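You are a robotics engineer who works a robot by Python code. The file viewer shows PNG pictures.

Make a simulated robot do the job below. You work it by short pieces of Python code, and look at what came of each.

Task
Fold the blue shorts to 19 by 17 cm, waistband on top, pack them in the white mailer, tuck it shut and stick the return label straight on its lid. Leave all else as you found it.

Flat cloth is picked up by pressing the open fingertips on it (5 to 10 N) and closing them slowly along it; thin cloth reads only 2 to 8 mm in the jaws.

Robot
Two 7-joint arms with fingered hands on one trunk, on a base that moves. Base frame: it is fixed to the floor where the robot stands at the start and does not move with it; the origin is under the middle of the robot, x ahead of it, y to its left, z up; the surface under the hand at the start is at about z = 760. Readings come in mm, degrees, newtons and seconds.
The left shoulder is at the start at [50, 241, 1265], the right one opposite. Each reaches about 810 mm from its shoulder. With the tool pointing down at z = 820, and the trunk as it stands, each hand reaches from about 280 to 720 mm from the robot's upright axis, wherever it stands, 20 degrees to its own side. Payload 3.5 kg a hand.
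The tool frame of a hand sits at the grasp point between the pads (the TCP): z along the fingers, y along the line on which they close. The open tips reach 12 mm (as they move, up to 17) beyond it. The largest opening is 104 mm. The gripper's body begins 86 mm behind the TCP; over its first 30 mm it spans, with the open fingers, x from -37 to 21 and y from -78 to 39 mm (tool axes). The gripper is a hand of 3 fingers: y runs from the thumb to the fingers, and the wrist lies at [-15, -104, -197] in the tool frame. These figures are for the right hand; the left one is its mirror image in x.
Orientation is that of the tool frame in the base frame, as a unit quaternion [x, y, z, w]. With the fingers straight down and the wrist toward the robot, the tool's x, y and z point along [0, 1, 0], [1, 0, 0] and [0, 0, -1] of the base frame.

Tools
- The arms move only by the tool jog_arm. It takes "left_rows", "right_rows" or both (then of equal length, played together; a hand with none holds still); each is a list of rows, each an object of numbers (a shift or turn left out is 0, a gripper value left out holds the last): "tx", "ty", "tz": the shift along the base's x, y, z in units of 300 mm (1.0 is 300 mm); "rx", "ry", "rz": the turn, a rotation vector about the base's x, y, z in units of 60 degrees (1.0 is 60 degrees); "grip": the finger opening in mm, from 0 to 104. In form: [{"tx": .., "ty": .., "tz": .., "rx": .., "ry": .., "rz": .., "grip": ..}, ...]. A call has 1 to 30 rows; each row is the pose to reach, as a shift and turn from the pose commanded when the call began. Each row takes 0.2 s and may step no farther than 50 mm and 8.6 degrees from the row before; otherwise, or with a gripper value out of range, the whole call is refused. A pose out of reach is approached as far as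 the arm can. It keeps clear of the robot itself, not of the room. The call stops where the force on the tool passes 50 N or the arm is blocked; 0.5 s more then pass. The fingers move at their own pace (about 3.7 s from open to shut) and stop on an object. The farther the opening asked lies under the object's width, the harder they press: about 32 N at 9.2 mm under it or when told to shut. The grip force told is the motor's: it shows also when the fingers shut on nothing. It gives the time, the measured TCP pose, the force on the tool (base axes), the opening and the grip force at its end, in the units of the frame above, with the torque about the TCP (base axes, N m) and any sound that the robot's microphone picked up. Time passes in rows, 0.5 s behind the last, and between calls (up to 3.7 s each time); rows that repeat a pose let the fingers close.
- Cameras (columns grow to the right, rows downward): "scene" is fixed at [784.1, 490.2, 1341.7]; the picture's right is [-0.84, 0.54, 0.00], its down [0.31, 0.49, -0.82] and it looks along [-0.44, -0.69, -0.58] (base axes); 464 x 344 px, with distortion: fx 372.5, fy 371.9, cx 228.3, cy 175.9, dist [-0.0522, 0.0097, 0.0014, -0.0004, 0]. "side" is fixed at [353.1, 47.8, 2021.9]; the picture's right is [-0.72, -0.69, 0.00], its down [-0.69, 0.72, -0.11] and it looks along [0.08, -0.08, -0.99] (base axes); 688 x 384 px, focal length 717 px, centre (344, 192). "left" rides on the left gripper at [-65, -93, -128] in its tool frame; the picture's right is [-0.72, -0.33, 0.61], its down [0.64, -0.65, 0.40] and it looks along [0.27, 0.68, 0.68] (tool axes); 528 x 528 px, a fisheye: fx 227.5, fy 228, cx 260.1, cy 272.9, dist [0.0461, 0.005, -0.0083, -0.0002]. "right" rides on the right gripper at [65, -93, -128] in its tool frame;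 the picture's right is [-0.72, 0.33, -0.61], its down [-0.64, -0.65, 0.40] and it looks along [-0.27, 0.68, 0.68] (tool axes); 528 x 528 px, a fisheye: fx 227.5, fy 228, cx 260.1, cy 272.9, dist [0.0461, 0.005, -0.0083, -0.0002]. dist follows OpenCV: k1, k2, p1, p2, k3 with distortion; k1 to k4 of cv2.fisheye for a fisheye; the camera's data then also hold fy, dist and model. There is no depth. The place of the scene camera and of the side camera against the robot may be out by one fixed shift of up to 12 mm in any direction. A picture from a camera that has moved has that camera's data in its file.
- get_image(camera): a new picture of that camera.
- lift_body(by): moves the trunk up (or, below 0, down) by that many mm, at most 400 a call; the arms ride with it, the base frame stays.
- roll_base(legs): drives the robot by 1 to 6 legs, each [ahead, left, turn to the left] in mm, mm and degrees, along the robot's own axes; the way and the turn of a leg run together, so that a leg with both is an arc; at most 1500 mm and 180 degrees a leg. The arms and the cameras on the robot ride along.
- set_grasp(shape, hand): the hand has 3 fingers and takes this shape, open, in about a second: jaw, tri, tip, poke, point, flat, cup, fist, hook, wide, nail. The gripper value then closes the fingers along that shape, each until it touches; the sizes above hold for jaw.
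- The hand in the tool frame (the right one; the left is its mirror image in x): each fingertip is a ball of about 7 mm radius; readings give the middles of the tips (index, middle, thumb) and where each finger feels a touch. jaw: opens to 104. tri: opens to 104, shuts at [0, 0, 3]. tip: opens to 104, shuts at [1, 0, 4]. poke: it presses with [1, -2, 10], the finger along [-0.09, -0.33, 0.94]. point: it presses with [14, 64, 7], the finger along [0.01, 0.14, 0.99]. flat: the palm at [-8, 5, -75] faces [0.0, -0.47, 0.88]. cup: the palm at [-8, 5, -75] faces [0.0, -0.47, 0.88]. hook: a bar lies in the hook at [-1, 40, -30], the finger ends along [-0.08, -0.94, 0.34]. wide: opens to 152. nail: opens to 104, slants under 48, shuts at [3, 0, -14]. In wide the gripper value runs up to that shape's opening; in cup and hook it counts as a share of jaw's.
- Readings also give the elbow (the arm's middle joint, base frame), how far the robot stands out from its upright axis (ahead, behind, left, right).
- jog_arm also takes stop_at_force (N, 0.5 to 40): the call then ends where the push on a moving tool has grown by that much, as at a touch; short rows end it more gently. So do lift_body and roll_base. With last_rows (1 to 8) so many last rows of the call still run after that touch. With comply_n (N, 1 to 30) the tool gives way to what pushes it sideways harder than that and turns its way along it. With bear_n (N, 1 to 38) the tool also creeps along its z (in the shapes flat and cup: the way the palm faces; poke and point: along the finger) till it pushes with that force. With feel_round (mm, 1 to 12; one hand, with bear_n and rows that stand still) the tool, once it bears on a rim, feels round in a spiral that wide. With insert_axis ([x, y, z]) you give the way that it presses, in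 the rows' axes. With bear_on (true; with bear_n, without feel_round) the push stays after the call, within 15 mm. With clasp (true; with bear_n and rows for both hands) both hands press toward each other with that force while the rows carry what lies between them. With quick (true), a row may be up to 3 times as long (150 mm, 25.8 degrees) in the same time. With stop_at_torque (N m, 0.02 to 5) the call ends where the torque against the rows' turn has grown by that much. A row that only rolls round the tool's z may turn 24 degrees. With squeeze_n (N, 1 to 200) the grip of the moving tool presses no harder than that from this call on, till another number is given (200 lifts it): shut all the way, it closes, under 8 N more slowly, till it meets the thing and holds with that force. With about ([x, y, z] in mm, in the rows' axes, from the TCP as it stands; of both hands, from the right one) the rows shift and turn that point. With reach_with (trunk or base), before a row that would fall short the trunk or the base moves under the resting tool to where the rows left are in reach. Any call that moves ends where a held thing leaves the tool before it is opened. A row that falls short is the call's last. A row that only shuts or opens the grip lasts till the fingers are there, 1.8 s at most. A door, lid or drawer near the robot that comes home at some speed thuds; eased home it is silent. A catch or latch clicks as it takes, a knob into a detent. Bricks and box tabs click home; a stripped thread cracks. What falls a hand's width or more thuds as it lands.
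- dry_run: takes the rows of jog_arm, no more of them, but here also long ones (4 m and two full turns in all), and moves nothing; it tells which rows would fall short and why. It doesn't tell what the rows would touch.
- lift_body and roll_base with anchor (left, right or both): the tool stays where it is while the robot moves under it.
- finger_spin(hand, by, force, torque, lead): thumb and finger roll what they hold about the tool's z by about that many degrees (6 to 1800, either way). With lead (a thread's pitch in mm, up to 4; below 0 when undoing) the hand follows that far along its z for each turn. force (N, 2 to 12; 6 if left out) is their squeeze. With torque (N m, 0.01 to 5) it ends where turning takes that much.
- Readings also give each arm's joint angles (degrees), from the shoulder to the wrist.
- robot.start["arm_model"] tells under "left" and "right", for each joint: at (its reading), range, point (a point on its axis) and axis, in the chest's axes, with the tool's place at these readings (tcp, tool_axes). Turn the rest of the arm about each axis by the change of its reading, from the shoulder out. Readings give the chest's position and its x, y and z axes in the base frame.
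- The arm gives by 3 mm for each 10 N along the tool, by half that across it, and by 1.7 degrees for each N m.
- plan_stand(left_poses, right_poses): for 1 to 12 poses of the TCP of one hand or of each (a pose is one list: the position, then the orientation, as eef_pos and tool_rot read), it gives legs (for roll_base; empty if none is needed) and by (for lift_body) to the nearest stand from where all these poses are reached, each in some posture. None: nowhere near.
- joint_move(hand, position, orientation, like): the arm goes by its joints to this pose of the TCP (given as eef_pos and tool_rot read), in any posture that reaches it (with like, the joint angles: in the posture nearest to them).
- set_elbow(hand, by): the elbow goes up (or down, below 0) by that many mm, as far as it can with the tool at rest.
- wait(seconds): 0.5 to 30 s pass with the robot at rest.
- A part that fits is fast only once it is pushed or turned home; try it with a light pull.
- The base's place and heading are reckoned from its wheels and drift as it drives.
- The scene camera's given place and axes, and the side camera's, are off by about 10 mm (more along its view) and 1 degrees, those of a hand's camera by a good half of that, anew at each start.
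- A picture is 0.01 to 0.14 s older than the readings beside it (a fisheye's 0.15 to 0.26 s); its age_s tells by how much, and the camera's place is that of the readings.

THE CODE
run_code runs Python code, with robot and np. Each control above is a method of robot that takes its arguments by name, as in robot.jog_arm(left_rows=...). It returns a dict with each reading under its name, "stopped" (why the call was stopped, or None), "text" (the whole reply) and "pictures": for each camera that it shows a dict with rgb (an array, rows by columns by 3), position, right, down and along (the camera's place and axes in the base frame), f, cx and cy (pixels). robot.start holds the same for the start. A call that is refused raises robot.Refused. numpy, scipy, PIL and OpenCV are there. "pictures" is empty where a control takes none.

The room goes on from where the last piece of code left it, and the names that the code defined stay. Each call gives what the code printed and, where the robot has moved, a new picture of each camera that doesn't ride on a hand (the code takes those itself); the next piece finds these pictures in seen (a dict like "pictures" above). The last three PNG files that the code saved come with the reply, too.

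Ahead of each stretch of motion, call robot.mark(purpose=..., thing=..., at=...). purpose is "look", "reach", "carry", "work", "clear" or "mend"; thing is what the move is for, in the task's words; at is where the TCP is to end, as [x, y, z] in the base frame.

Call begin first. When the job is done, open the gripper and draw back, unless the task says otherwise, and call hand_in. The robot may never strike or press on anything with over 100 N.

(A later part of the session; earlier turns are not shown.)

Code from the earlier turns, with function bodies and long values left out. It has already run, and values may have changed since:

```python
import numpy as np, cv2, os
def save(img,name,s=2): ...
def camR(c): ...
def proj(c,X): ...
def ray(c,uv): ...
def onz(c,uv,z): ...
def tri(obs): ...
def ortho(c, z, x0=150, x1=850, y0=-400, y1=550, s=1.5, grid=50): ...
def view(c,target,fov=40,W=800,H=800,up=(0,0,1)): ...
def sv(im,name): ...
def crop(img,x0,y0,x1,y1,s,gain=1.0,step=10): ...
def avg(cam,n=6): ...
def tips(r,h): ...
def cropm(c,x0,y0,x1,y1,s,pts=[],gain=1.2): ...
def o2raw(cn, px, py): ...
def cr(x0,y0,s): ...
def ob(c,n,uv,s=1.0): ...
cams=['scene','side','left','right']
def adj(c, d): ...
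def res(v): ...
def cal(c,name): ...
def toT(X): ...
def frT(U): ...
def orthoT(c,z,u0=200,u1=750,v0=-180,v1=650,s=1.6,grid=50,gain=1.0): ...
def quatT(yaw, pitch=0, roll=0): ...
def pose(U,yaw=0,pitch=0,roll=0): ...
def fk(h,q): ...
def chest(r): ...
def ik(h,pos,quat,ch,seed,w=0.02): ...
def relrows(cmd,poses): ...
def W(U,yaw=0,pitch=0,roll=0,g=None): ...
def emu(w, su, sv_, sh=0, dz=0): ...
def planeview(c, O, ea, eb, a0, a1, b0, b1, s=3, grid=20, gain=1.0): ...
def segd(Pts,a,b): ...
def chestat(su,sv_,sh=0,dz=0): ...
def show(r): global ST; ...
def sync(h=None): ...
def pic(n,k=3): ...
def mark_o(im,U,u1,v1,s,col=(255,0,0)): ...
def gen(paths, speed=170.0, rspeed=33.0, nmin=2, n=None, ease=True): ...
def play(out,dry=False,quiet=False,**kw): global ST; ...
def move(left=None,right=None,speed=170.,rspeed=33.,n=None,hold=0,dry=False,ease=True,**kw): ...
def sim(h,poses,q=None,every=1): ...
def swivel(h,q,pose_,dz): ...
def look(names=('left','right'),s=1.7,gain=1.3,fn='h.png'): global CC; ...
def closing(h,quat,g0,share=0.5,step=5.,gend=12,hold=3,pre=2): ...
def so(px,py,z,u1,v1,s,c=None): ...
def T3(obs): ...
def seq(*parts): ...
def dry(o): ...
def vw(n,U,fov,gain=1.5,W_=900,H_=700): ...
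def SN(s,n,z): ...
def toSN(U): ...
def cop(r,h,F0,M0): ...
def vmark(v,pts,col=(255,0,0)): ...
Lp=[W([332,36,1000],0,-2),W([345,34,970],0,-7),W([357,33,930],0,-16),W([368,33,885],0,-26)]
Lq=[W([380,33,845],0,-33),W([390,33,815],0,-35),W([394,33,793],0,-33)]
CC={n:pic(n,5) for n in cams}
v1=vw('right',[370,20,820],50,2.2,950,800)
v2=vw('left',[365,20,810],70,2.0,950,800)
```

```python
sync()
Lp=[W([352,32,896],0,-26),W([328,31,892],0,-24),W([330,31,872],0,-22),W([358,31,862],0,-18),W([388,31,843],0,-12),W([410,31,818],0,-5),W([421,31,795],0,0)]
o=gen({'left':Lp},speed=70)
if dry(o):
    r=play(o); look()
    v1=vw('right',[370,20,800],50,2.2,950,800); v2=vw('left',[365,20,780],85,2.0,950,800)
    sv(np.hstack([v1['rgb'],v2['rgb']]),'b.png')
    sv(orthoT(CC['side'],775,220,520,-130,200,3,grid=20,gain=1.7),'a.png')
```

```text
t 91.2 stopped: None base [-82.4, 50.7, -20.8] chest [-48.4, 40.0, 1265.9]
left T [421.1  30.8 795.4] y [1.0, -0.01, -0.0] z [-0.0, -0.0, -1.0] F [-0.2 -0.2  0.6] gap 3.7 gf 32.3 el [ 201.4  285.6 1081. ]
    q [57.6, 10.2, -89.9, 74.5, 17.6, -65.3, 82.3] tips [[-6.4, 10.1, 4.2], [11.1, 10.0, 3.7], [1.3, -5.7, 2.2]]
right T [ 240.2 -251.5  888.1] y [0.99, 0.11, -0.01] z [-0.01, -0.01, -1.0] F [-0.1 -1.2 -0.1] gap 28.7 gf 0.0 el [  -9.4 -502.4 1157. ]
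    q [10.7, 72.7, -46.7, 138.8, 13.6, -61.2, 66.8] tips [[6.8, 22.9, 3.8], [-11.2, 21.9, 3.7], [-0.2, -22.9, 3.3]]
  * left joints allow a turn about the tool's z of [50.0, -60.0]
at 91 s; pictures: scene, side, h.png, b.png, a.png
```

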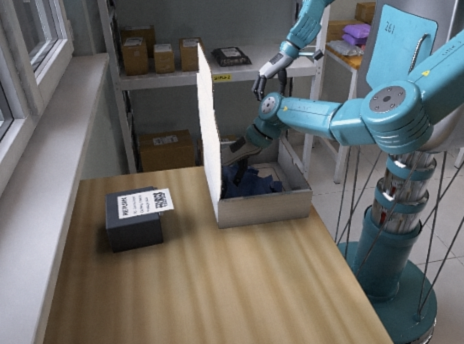

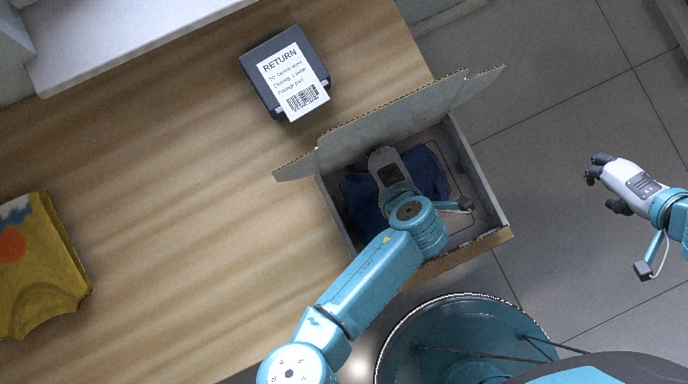

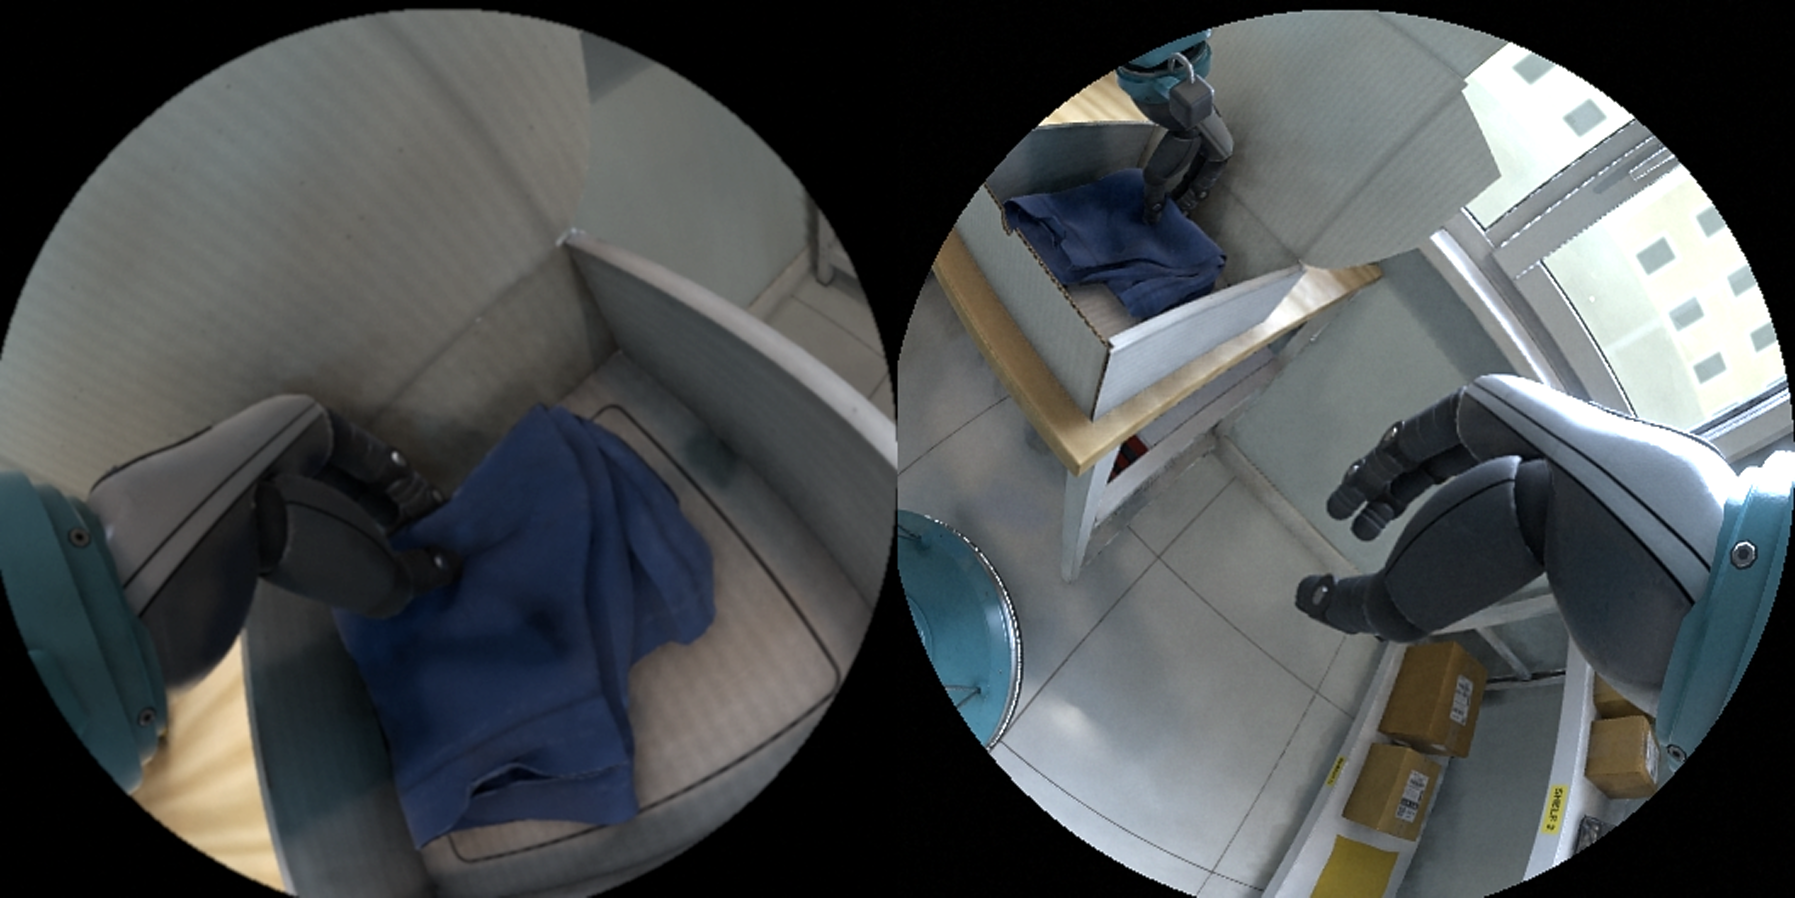

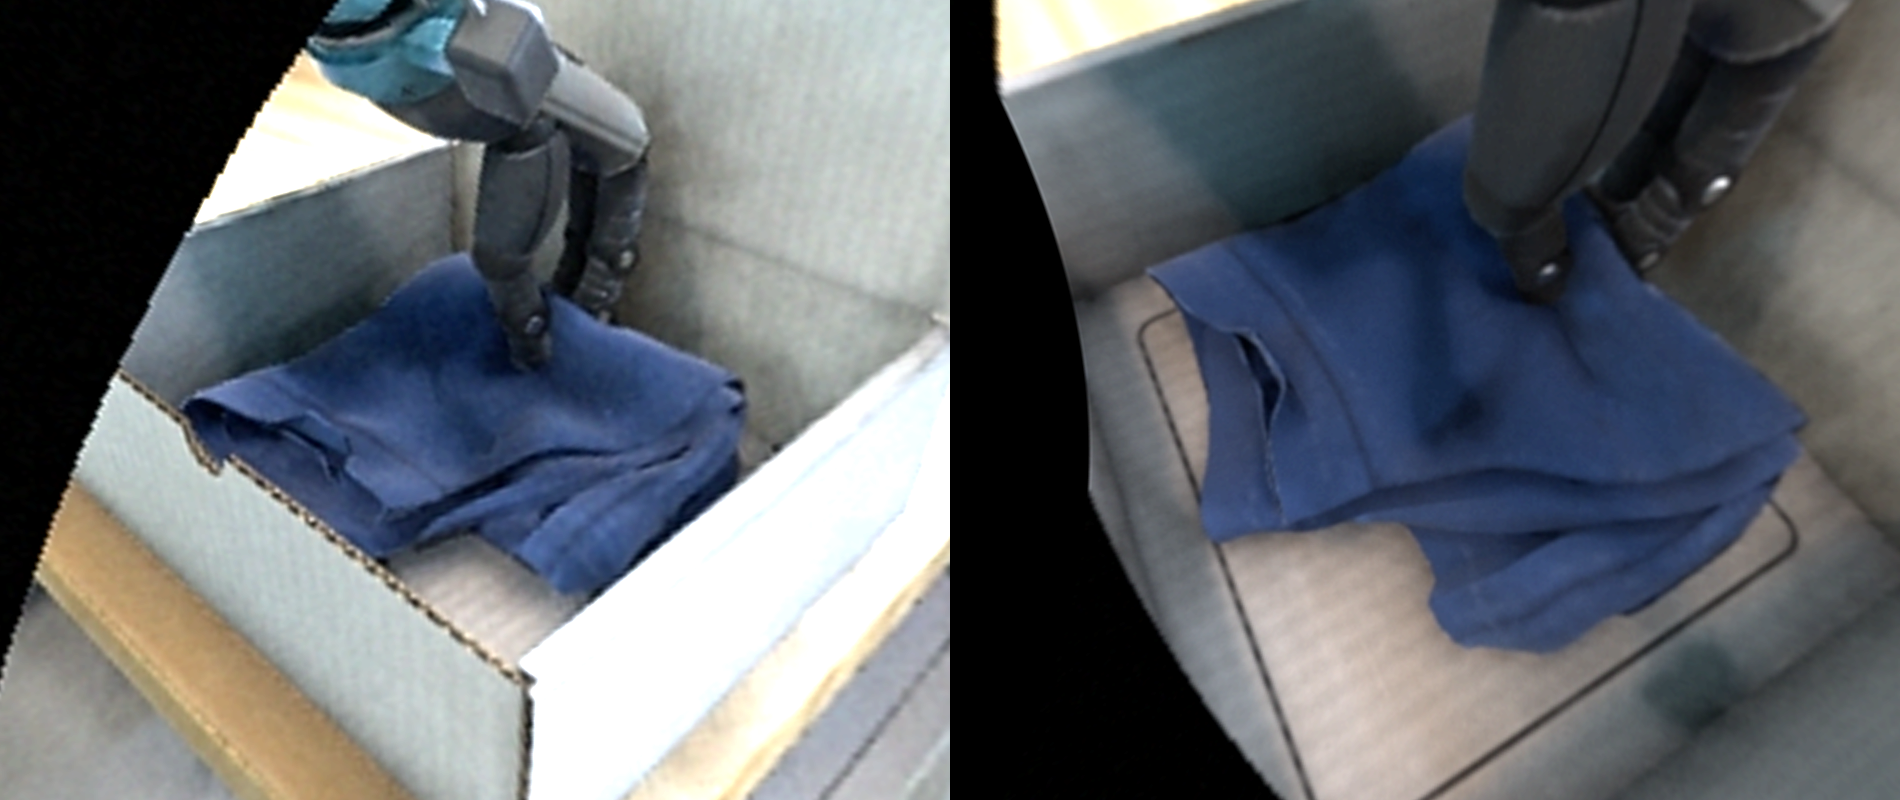

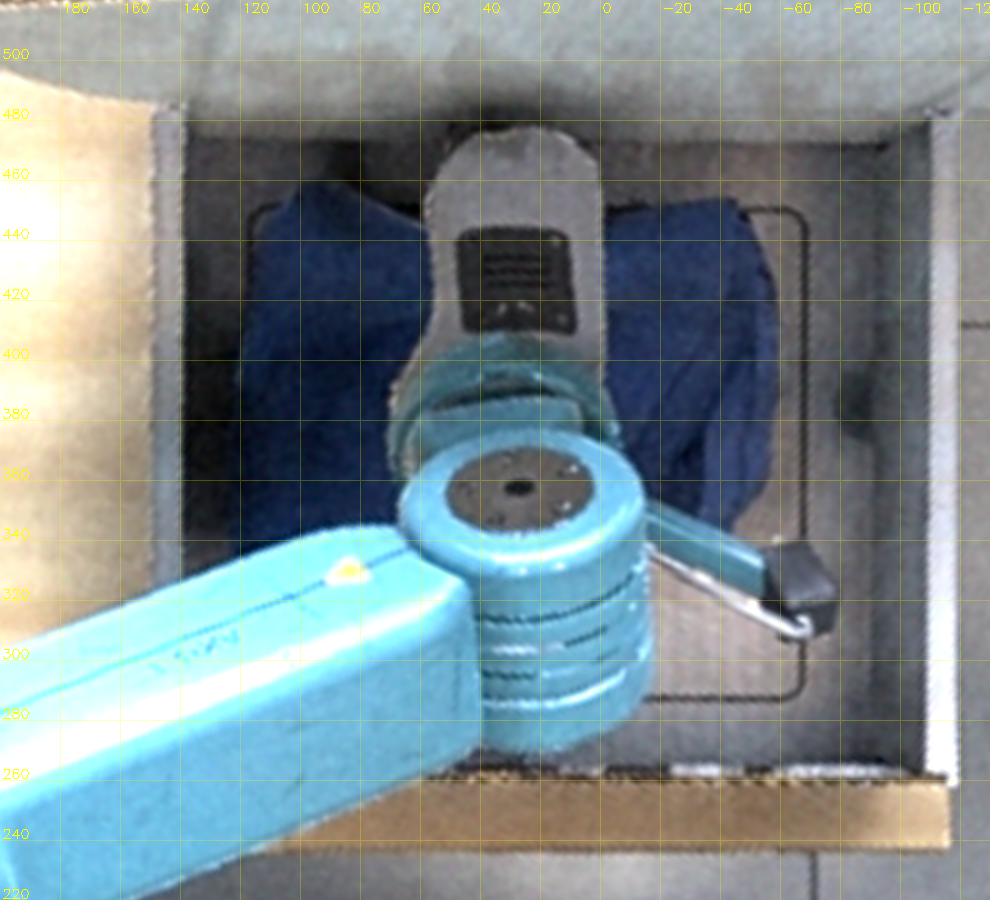

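```python
CC={n:pic(n,8) for n in cams}
v1=vw('right',[370,-30,775],22,2.8,950,800); v2=vw('left',[385,-35,770],45,2.6,950,800)
sv(np.hstack([v1['rgb'],v2['rgb']]),'b.png')
sv(orthoT(CC['left'],768,250,490,-110,160,3.5,grid=20,gain=2.2),'a.png')
sv(crop(CC['scene']['rgb'],210,140,320,215,9,2.5),'c.png')
```

```text
at 91 s; pictures: b.png, a.png, c.png
```

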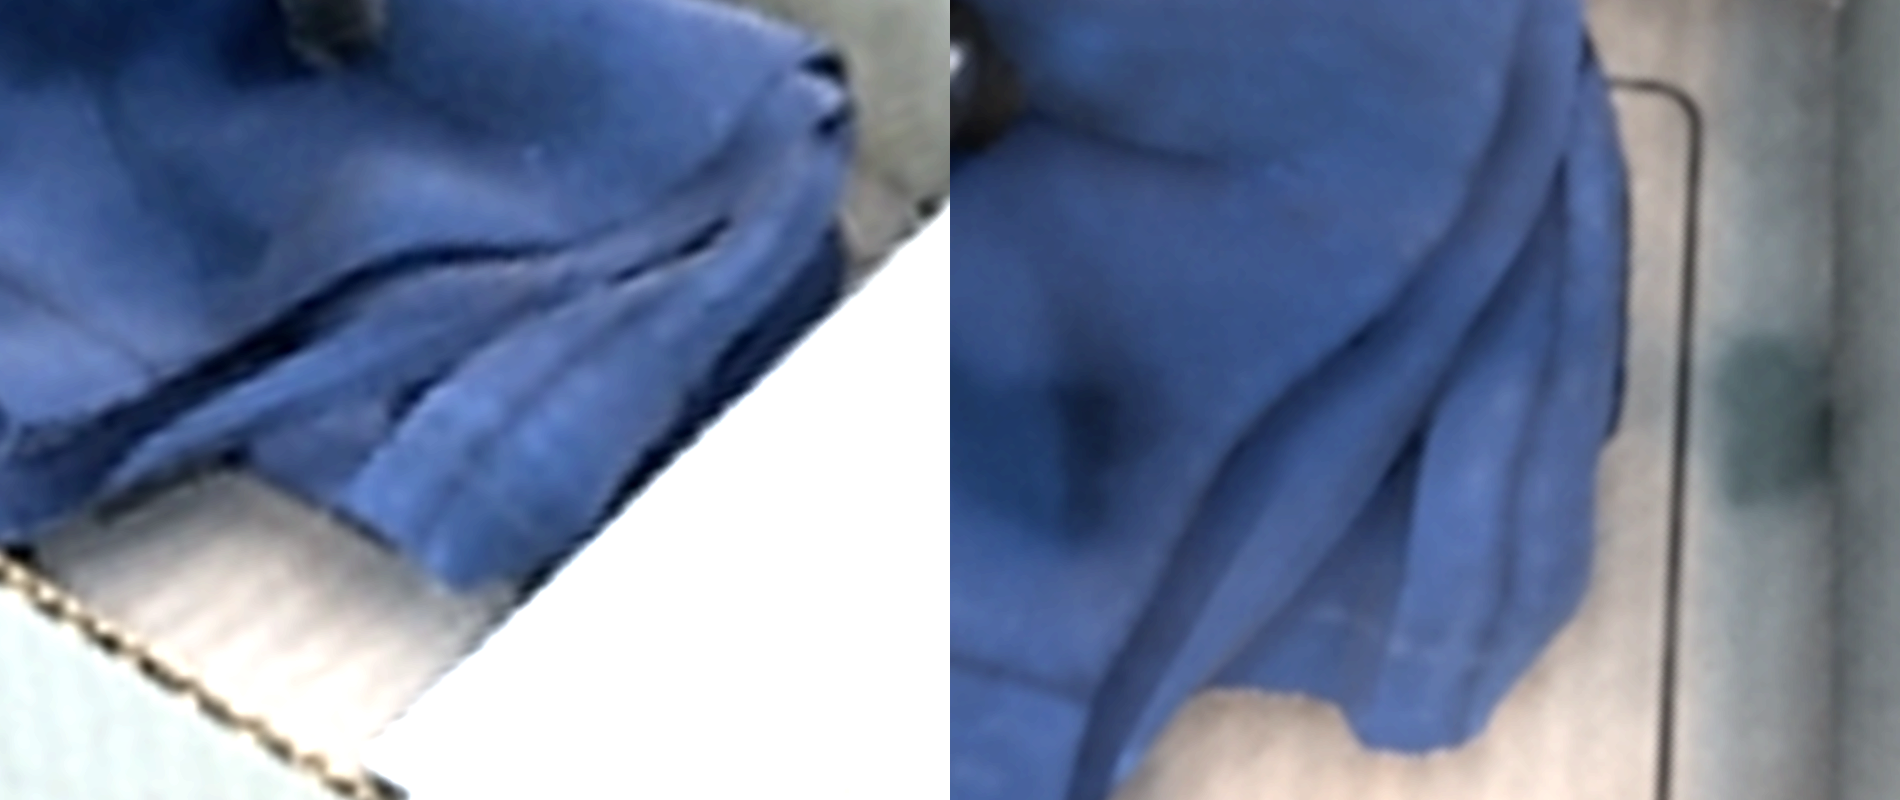

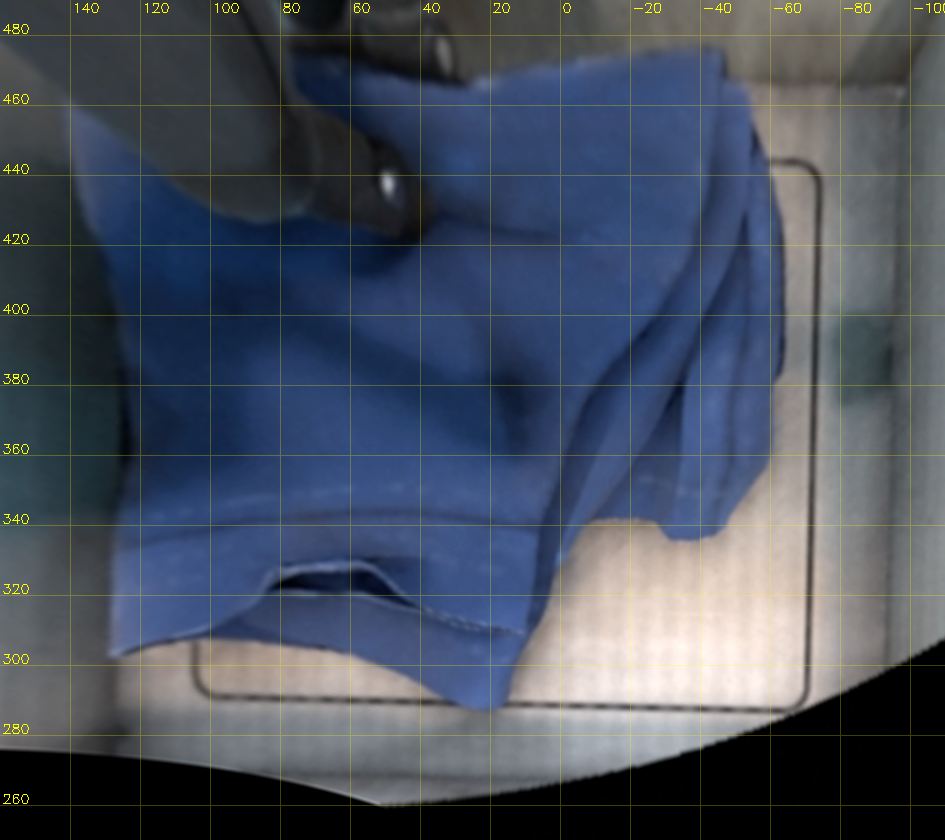

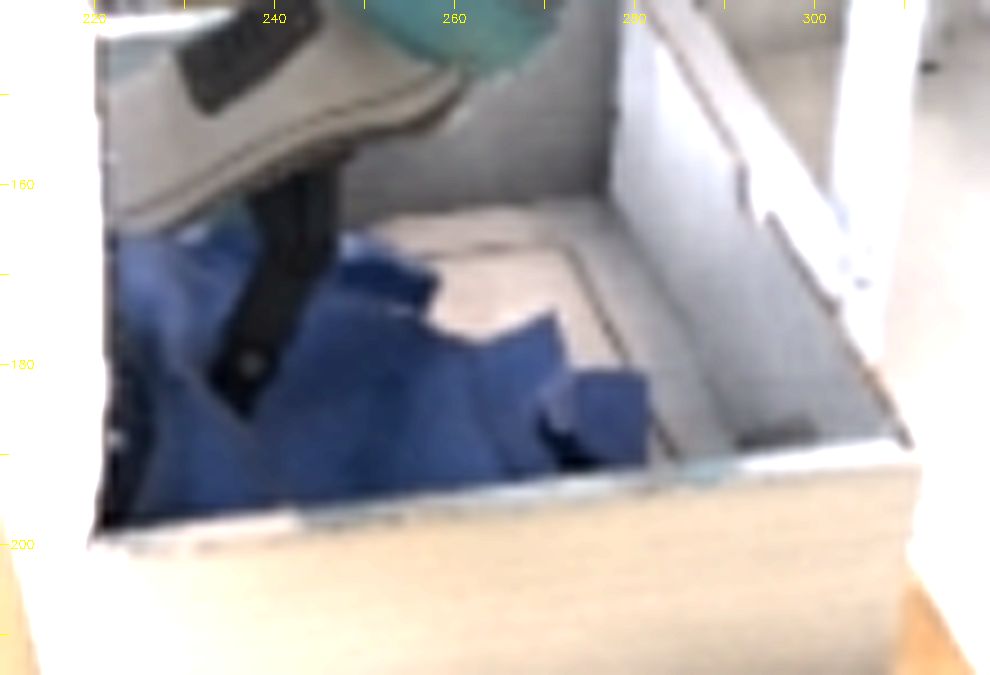

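```python
sync()
rows=[([421,31,791],2,12),([419,31,790],4,20),([418,31,792],5,24),([418,31,806],6,24),([416,33,832],8,24),([408,45,868],10,24),([392,72,900],10,24),([375,108,922],10,24),([362,148,936],10,24),([355,180,942],10,24)]
o={'left':[W(U,0,p,g=g) for U,p,g in rows]}
robot.mark(purpose='clear',thing='blue shorts',at=list(map(float,o['left'][-1][0])))
if dry(o):
    r=play(o); look()
    CC={n:pic(n,5) for n in cams}
    v1=vw('right',[370,20,800],50,2.2,950,800); v2=vw('left',[365,20,780],75,2.0,950,800)
    sv(np.hstack([v1['rgb'],v2['rgb']]),'b.png')
    sv(orthoT(CC['side'],775,220,520,-130,200,3,grid=20,gain=1.7),'a.png')
```

```text
t 93.9 stopped: None base [-82.4, 50.6, -20.8] chest [-48.5, 39.9, 1266.7]
left T [354.7 180.7 942.3] y [0.98, 0.0, 0.18] z [0.18, 0.0, -0.98] F [-0.2  0.2  0.4] gap 24.4 gf 0.1 el [ 149.9  465.1 1147. ]
    q [62.6, 48.1, -87.5, 129.0, 12.4, -81.7, 86.4] tips [[-6.3, 18.4, 4.0], [11.0, 19.2, 4.2], [0.6, -19.1, 3.4]]
right T [ 240.3 -251.7  887.9] y [0.99, 0.11, -0.01] z [-0.01, -0.01, -1.0] F [-0.4  0.5 -0.5] gap 28.7 gf 0.2 el [  -9.4 -502.4 1158. ]
    q [10.7, 72.6, -46.8, 138.6, 13.5, -61.1, 66.8] tips [[6.8, 22.9, 3.8], [-11.2, 21.9, 3.7], [-0.2, -22.9, 3.3]]
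  * left joints allow a turn about the tool's z of [70.0, -40.0]
at 94 s; pictures: scene, side, h.png, b.png, a.png
```

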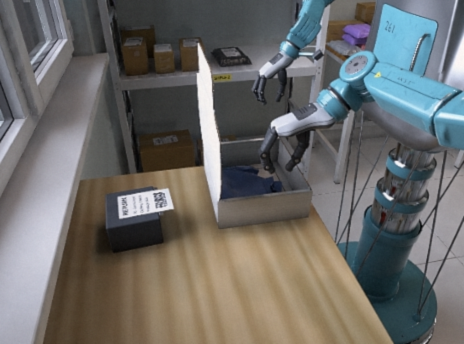

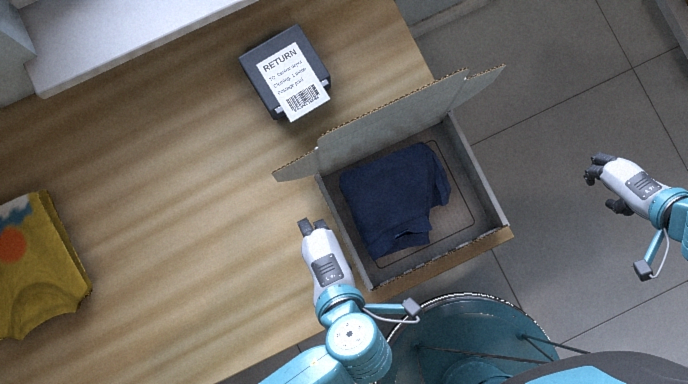

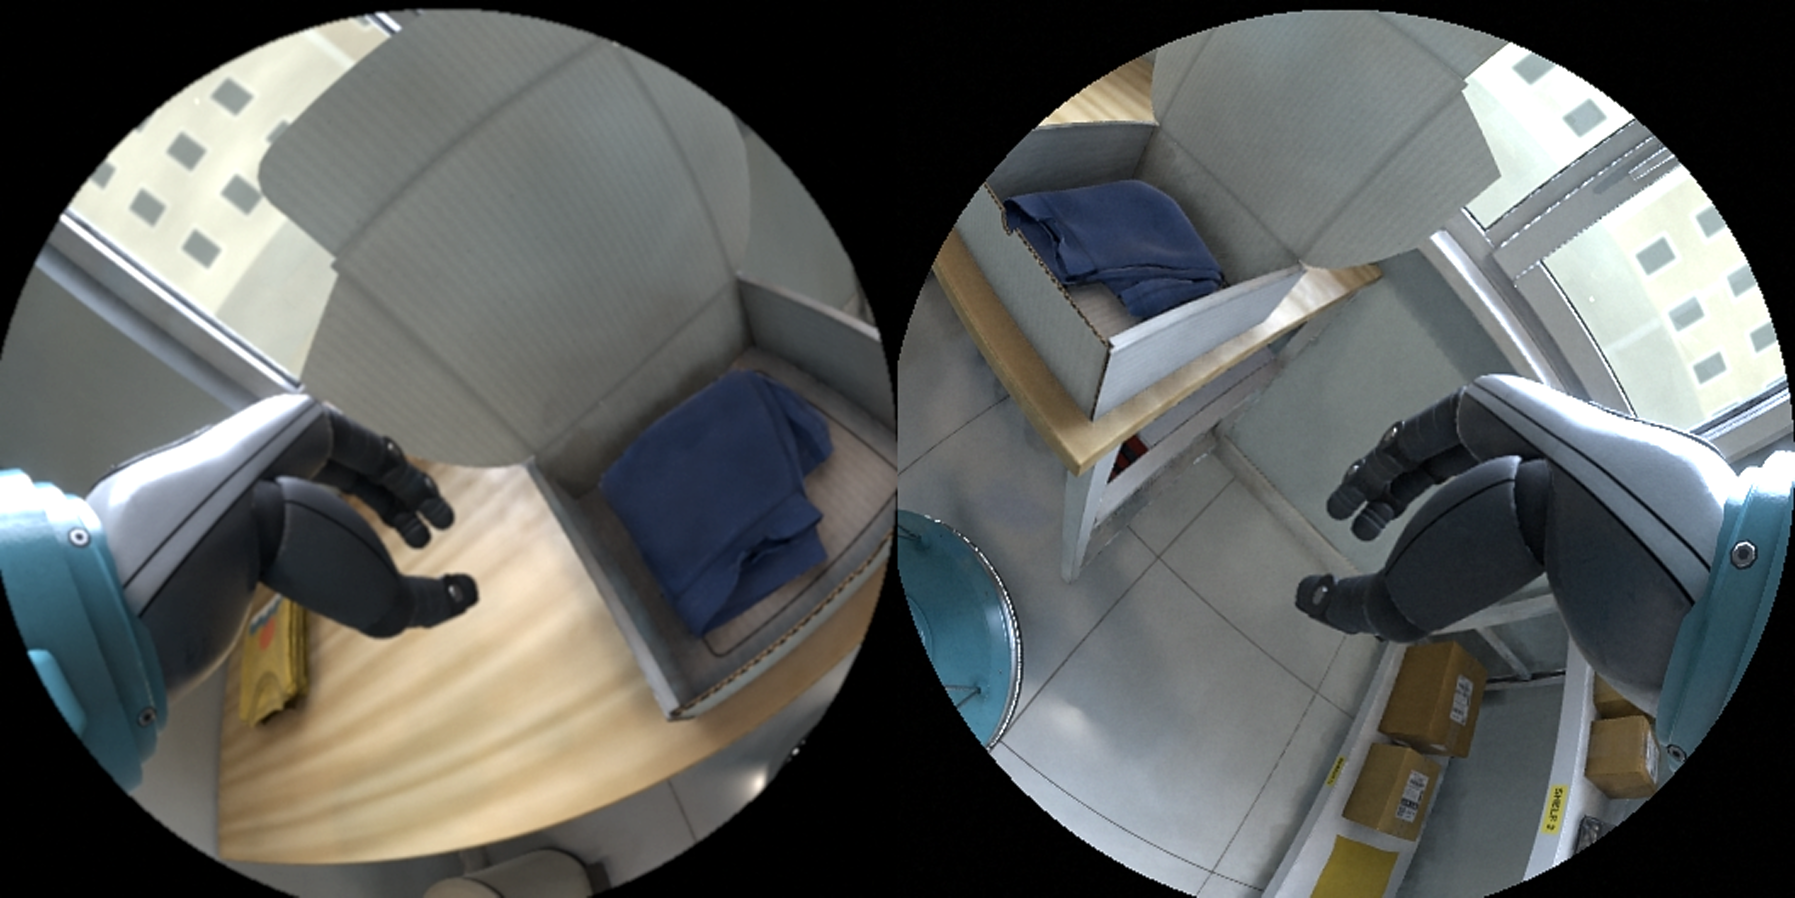

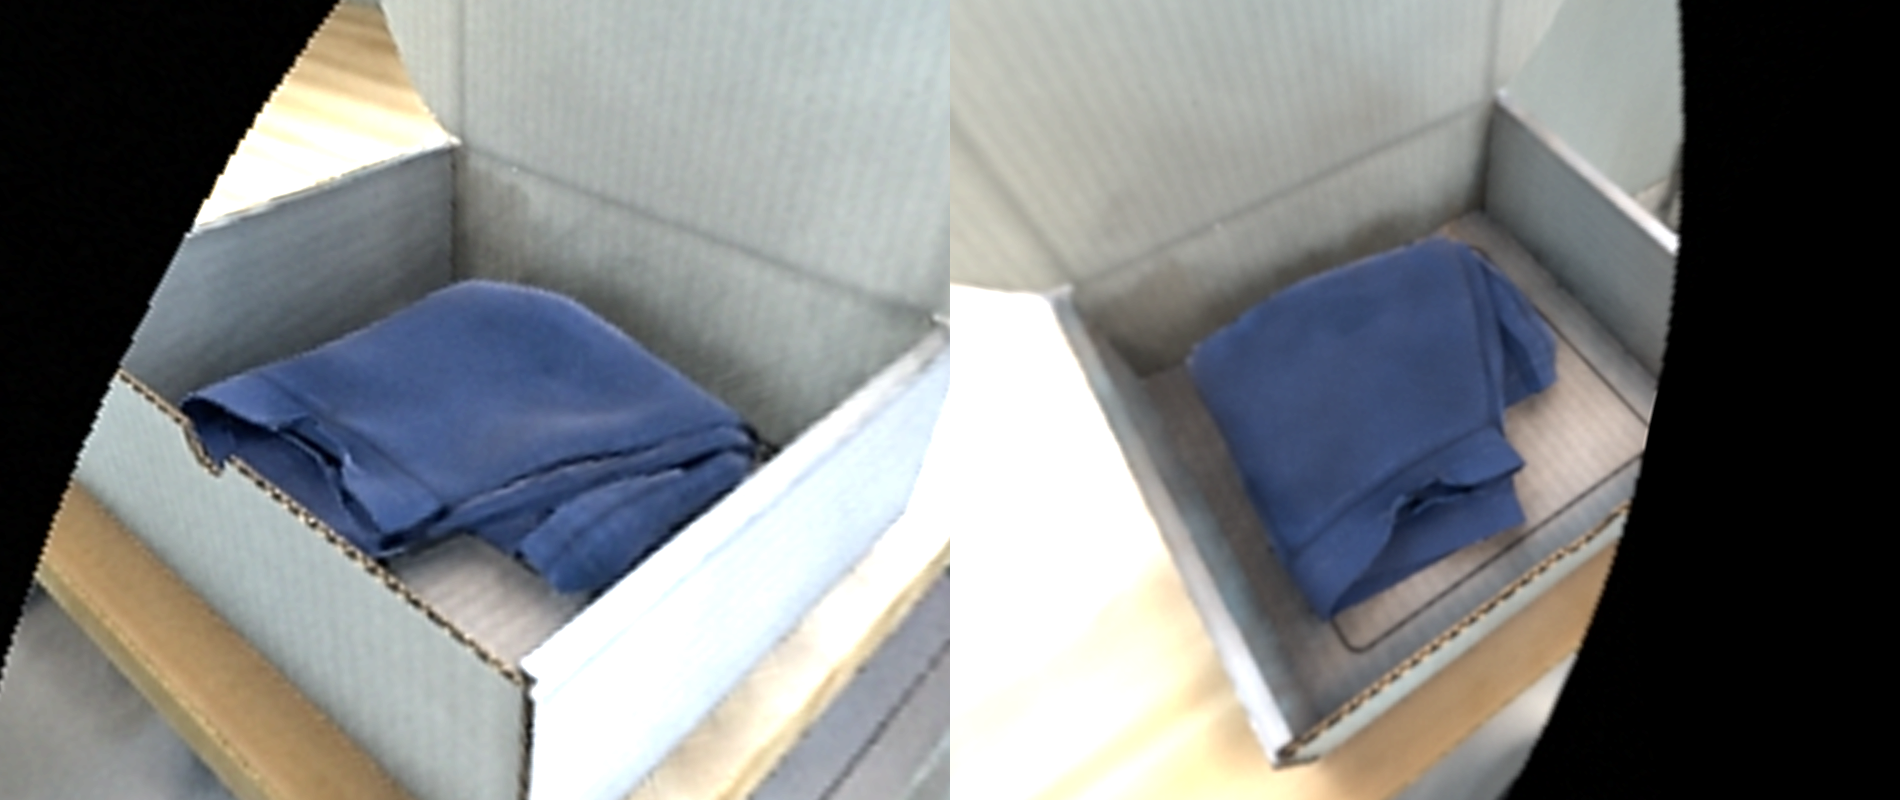

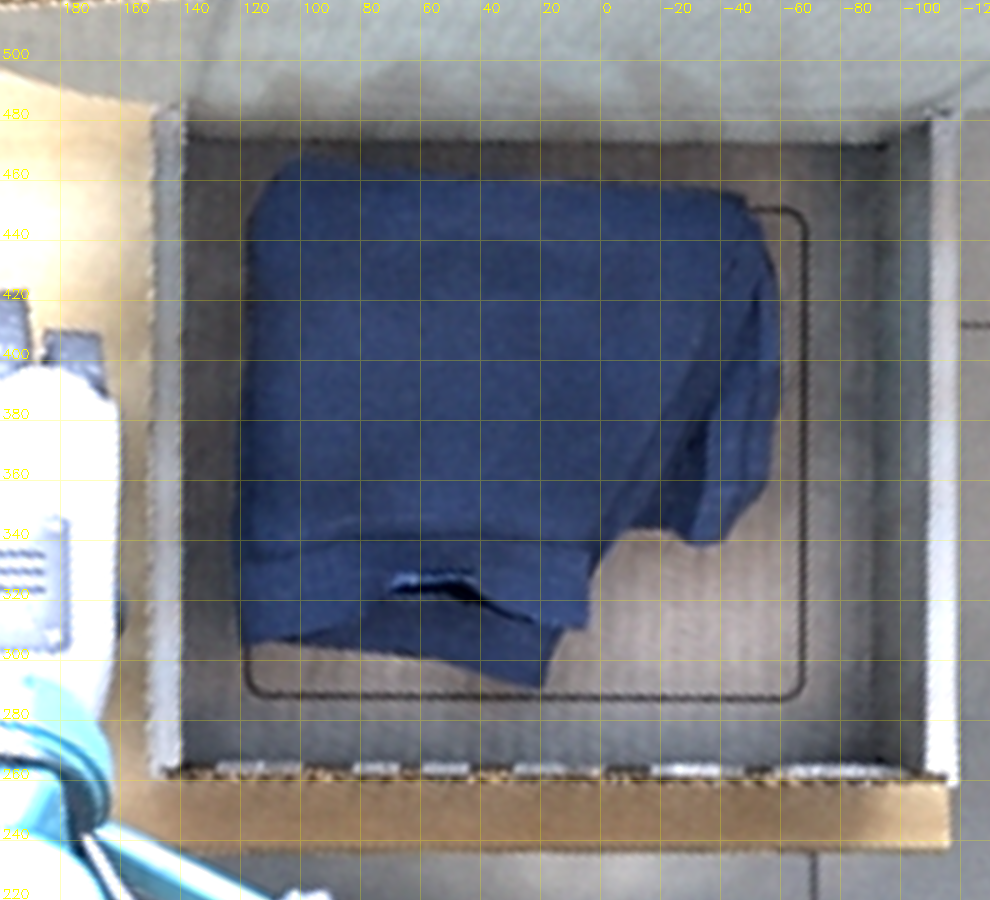

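```python
K1=dict(CC)
a=planeview(CC['left'],[474,0,0],[0,-1,0],[0,0,1],-220,180,820,1140,2.3,gain=1.4)
b=planeview(CC['right'],[474,0,0],[0,-1,0],[0,0,1],-220,180,820,1140,2.3,gain=1.4)
sv(np.hstack([a,b]),'a.png')
a=orthoT(CC['left'],841,240,500,-130,170,3,grid=20,gain=1.4); b=orthoT(CC['right'],841,240,500,-130,170,3,grid=20,gain=1.4)
sv(np.hstack([a,b]),'b.png')
sv(orthoT(CC['side'],841,240,500,-130,170,3,grid=20,gain=1.4),'c.png')
```

```text
at 94 s; pictures: a.png, b.png, c.png
```

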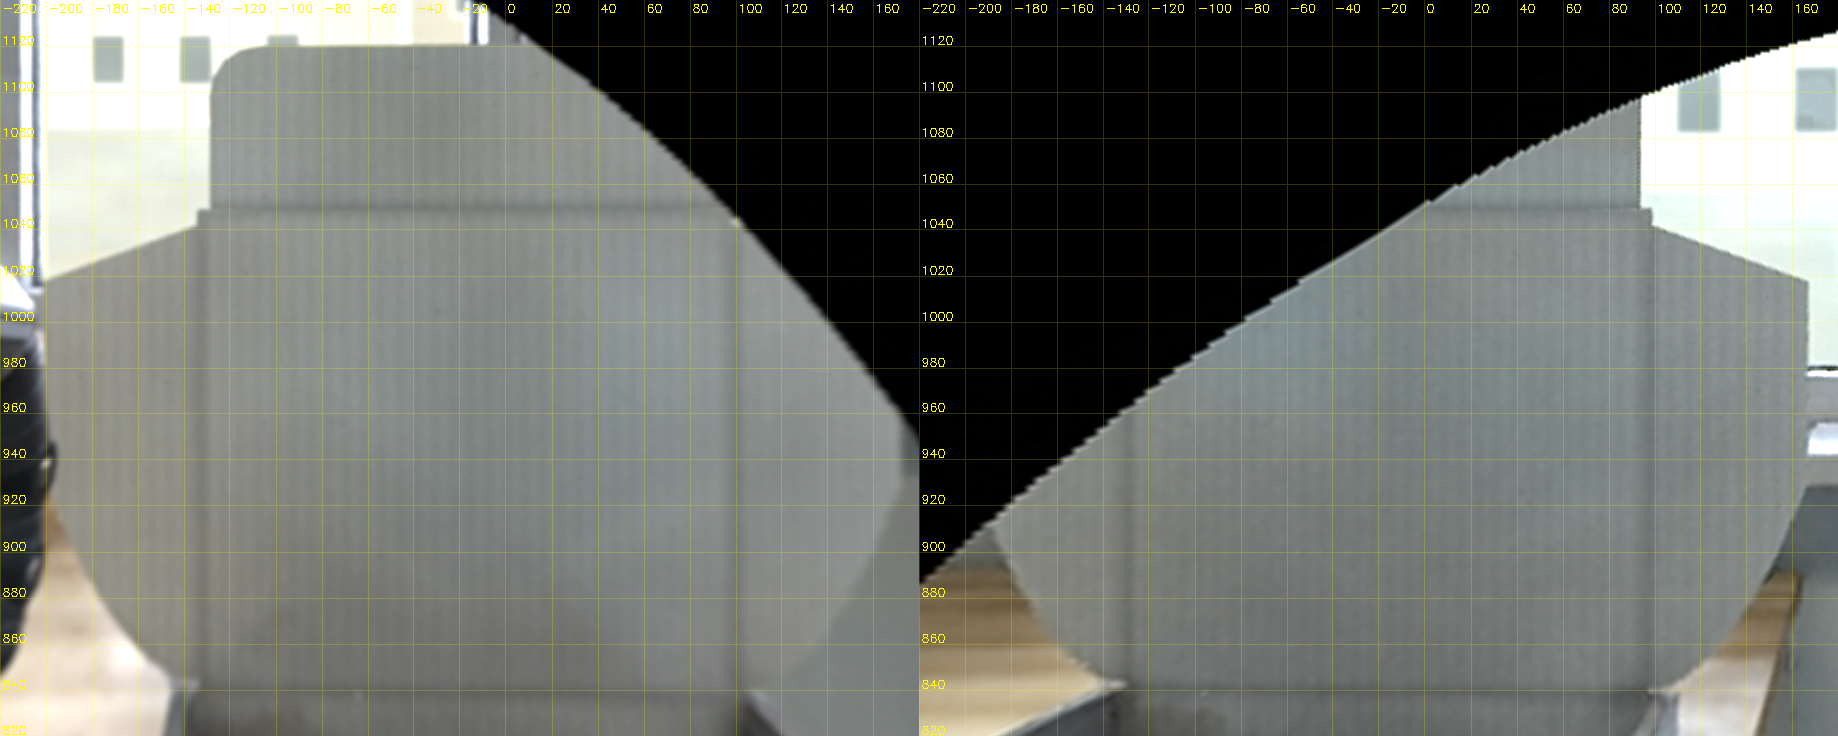

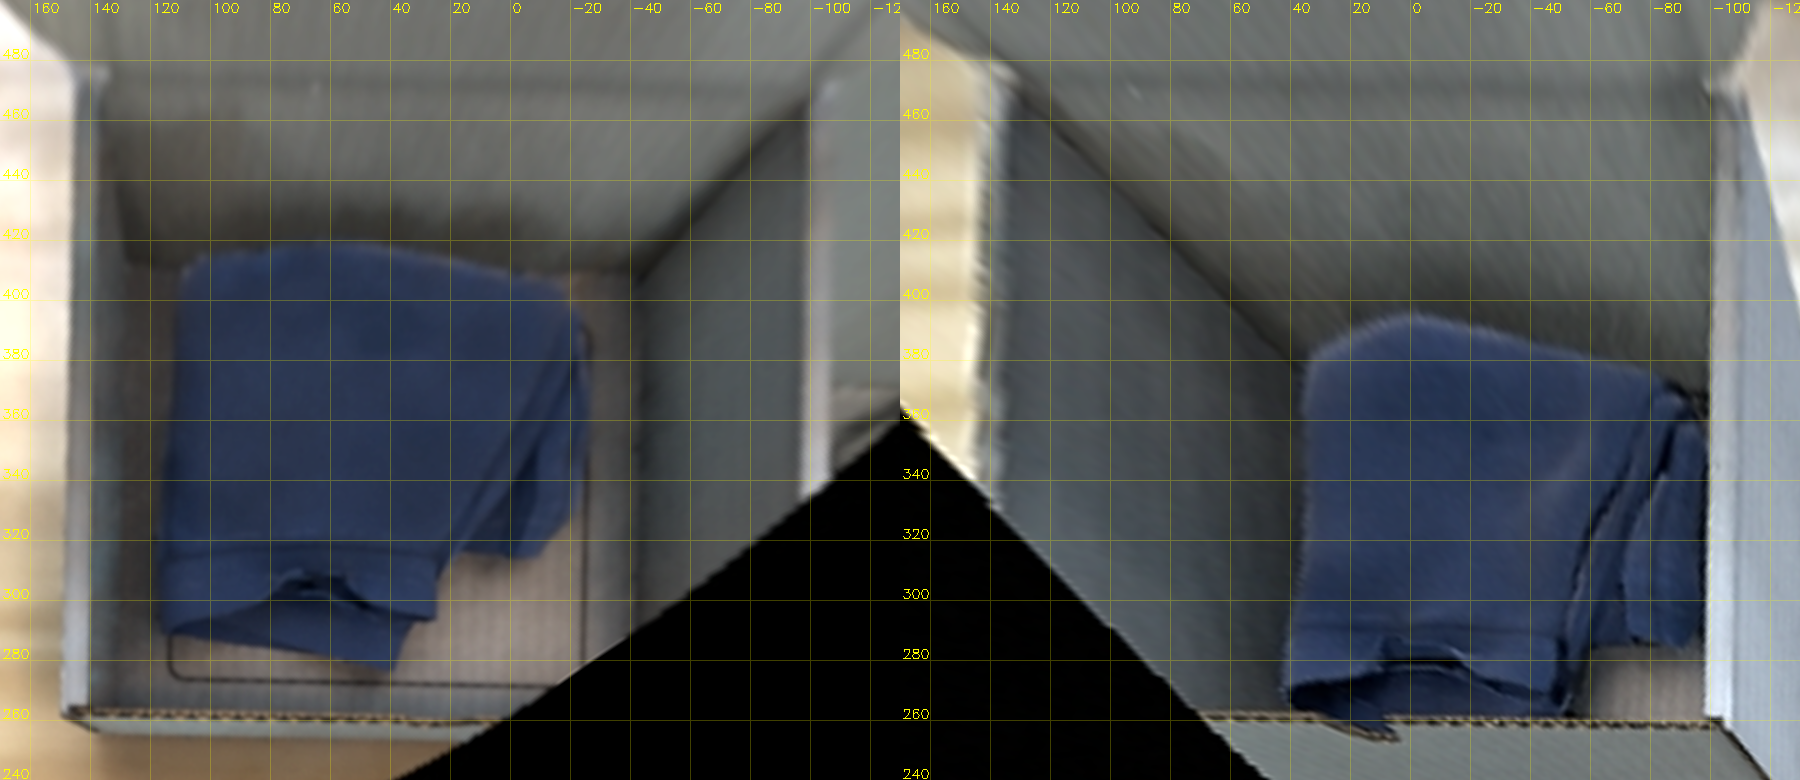

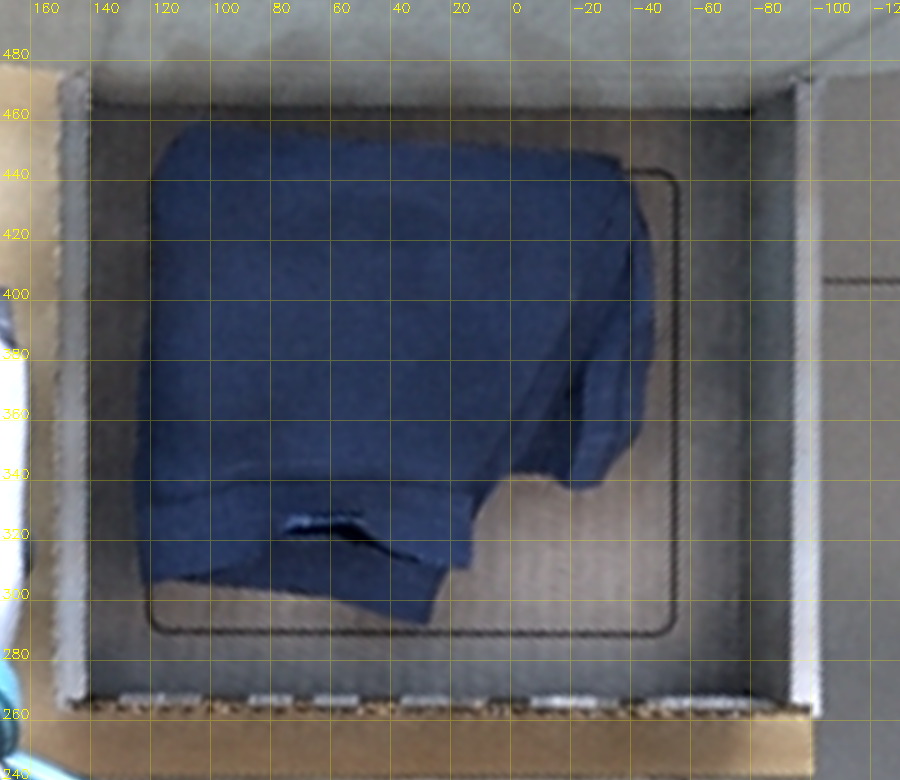

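```python
sync()
robot.mark(purpose='reach',thing='white mailer tuck flap',at=list(map(float,frT([474.5,60,1106]))))
Lp=[W([375,130,1060],0,18,g=40),W([425,75,1142],0,20),W([470,60,1142],0,18),W([473.5,60,1107],0,16)]
Rp=[W([290,-255,925],12,8,g=40),W([340,-255,955],18,15),W([365,-255,965],22,20),W([375,-255,968],25,22)]
o=gen({'left':Lp,'right':Rp},speed=150)
if dry(o):
    r=play(o); look()
    sv(crop(CC['scene']['rgb'],150,0,340,170,5,1.0),'b.png')
```

```text
t 97.3 stopped: None base [-82.4, 50.7, -20.8] chest [-48.4, 39.9, 1266.7]
left T [ 473.6   59.4 1106.6] y [0.96, 0.0, 0.27] z [0.27, -0.01, -0.96] F [-0.   0.9  0.8] gap 38.0 gf 0.0 el [ 248.1  339.8 1212. ]
    q [82.9, 20.6, -75.4, 103.8, 29.6, -90.3, 74.7] tips [[-6.1, 27.1, 4.3], [10.7, 27.4, 4.3], [-0.1, -28.3, 3.1]]
right T [ 375.  -253.9  968.1] y [0.84, 0.39, 0.37] z [0.34, 0.16, -0.93] F [ 0.2 -0.5 -0.9] gap 37.2 gf 0.0 el [  12.3 -505.9 1179. ]
    q [24.1, 74.7, -43.8, 122.6, 26.6, -26.1, 44.8] tips [[6.2, 26.7, 3.7], [-11.1, 27.0, 3.6], [0.5, -27.4, 3.2]]
  * left joints allow a turn about the tool's z of [150.0, -120.0]
  * right joints allow a turn about the tool's z of [100.0, -10.0]
at 97 s; pictures: scene, side, h.png, b.png
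```

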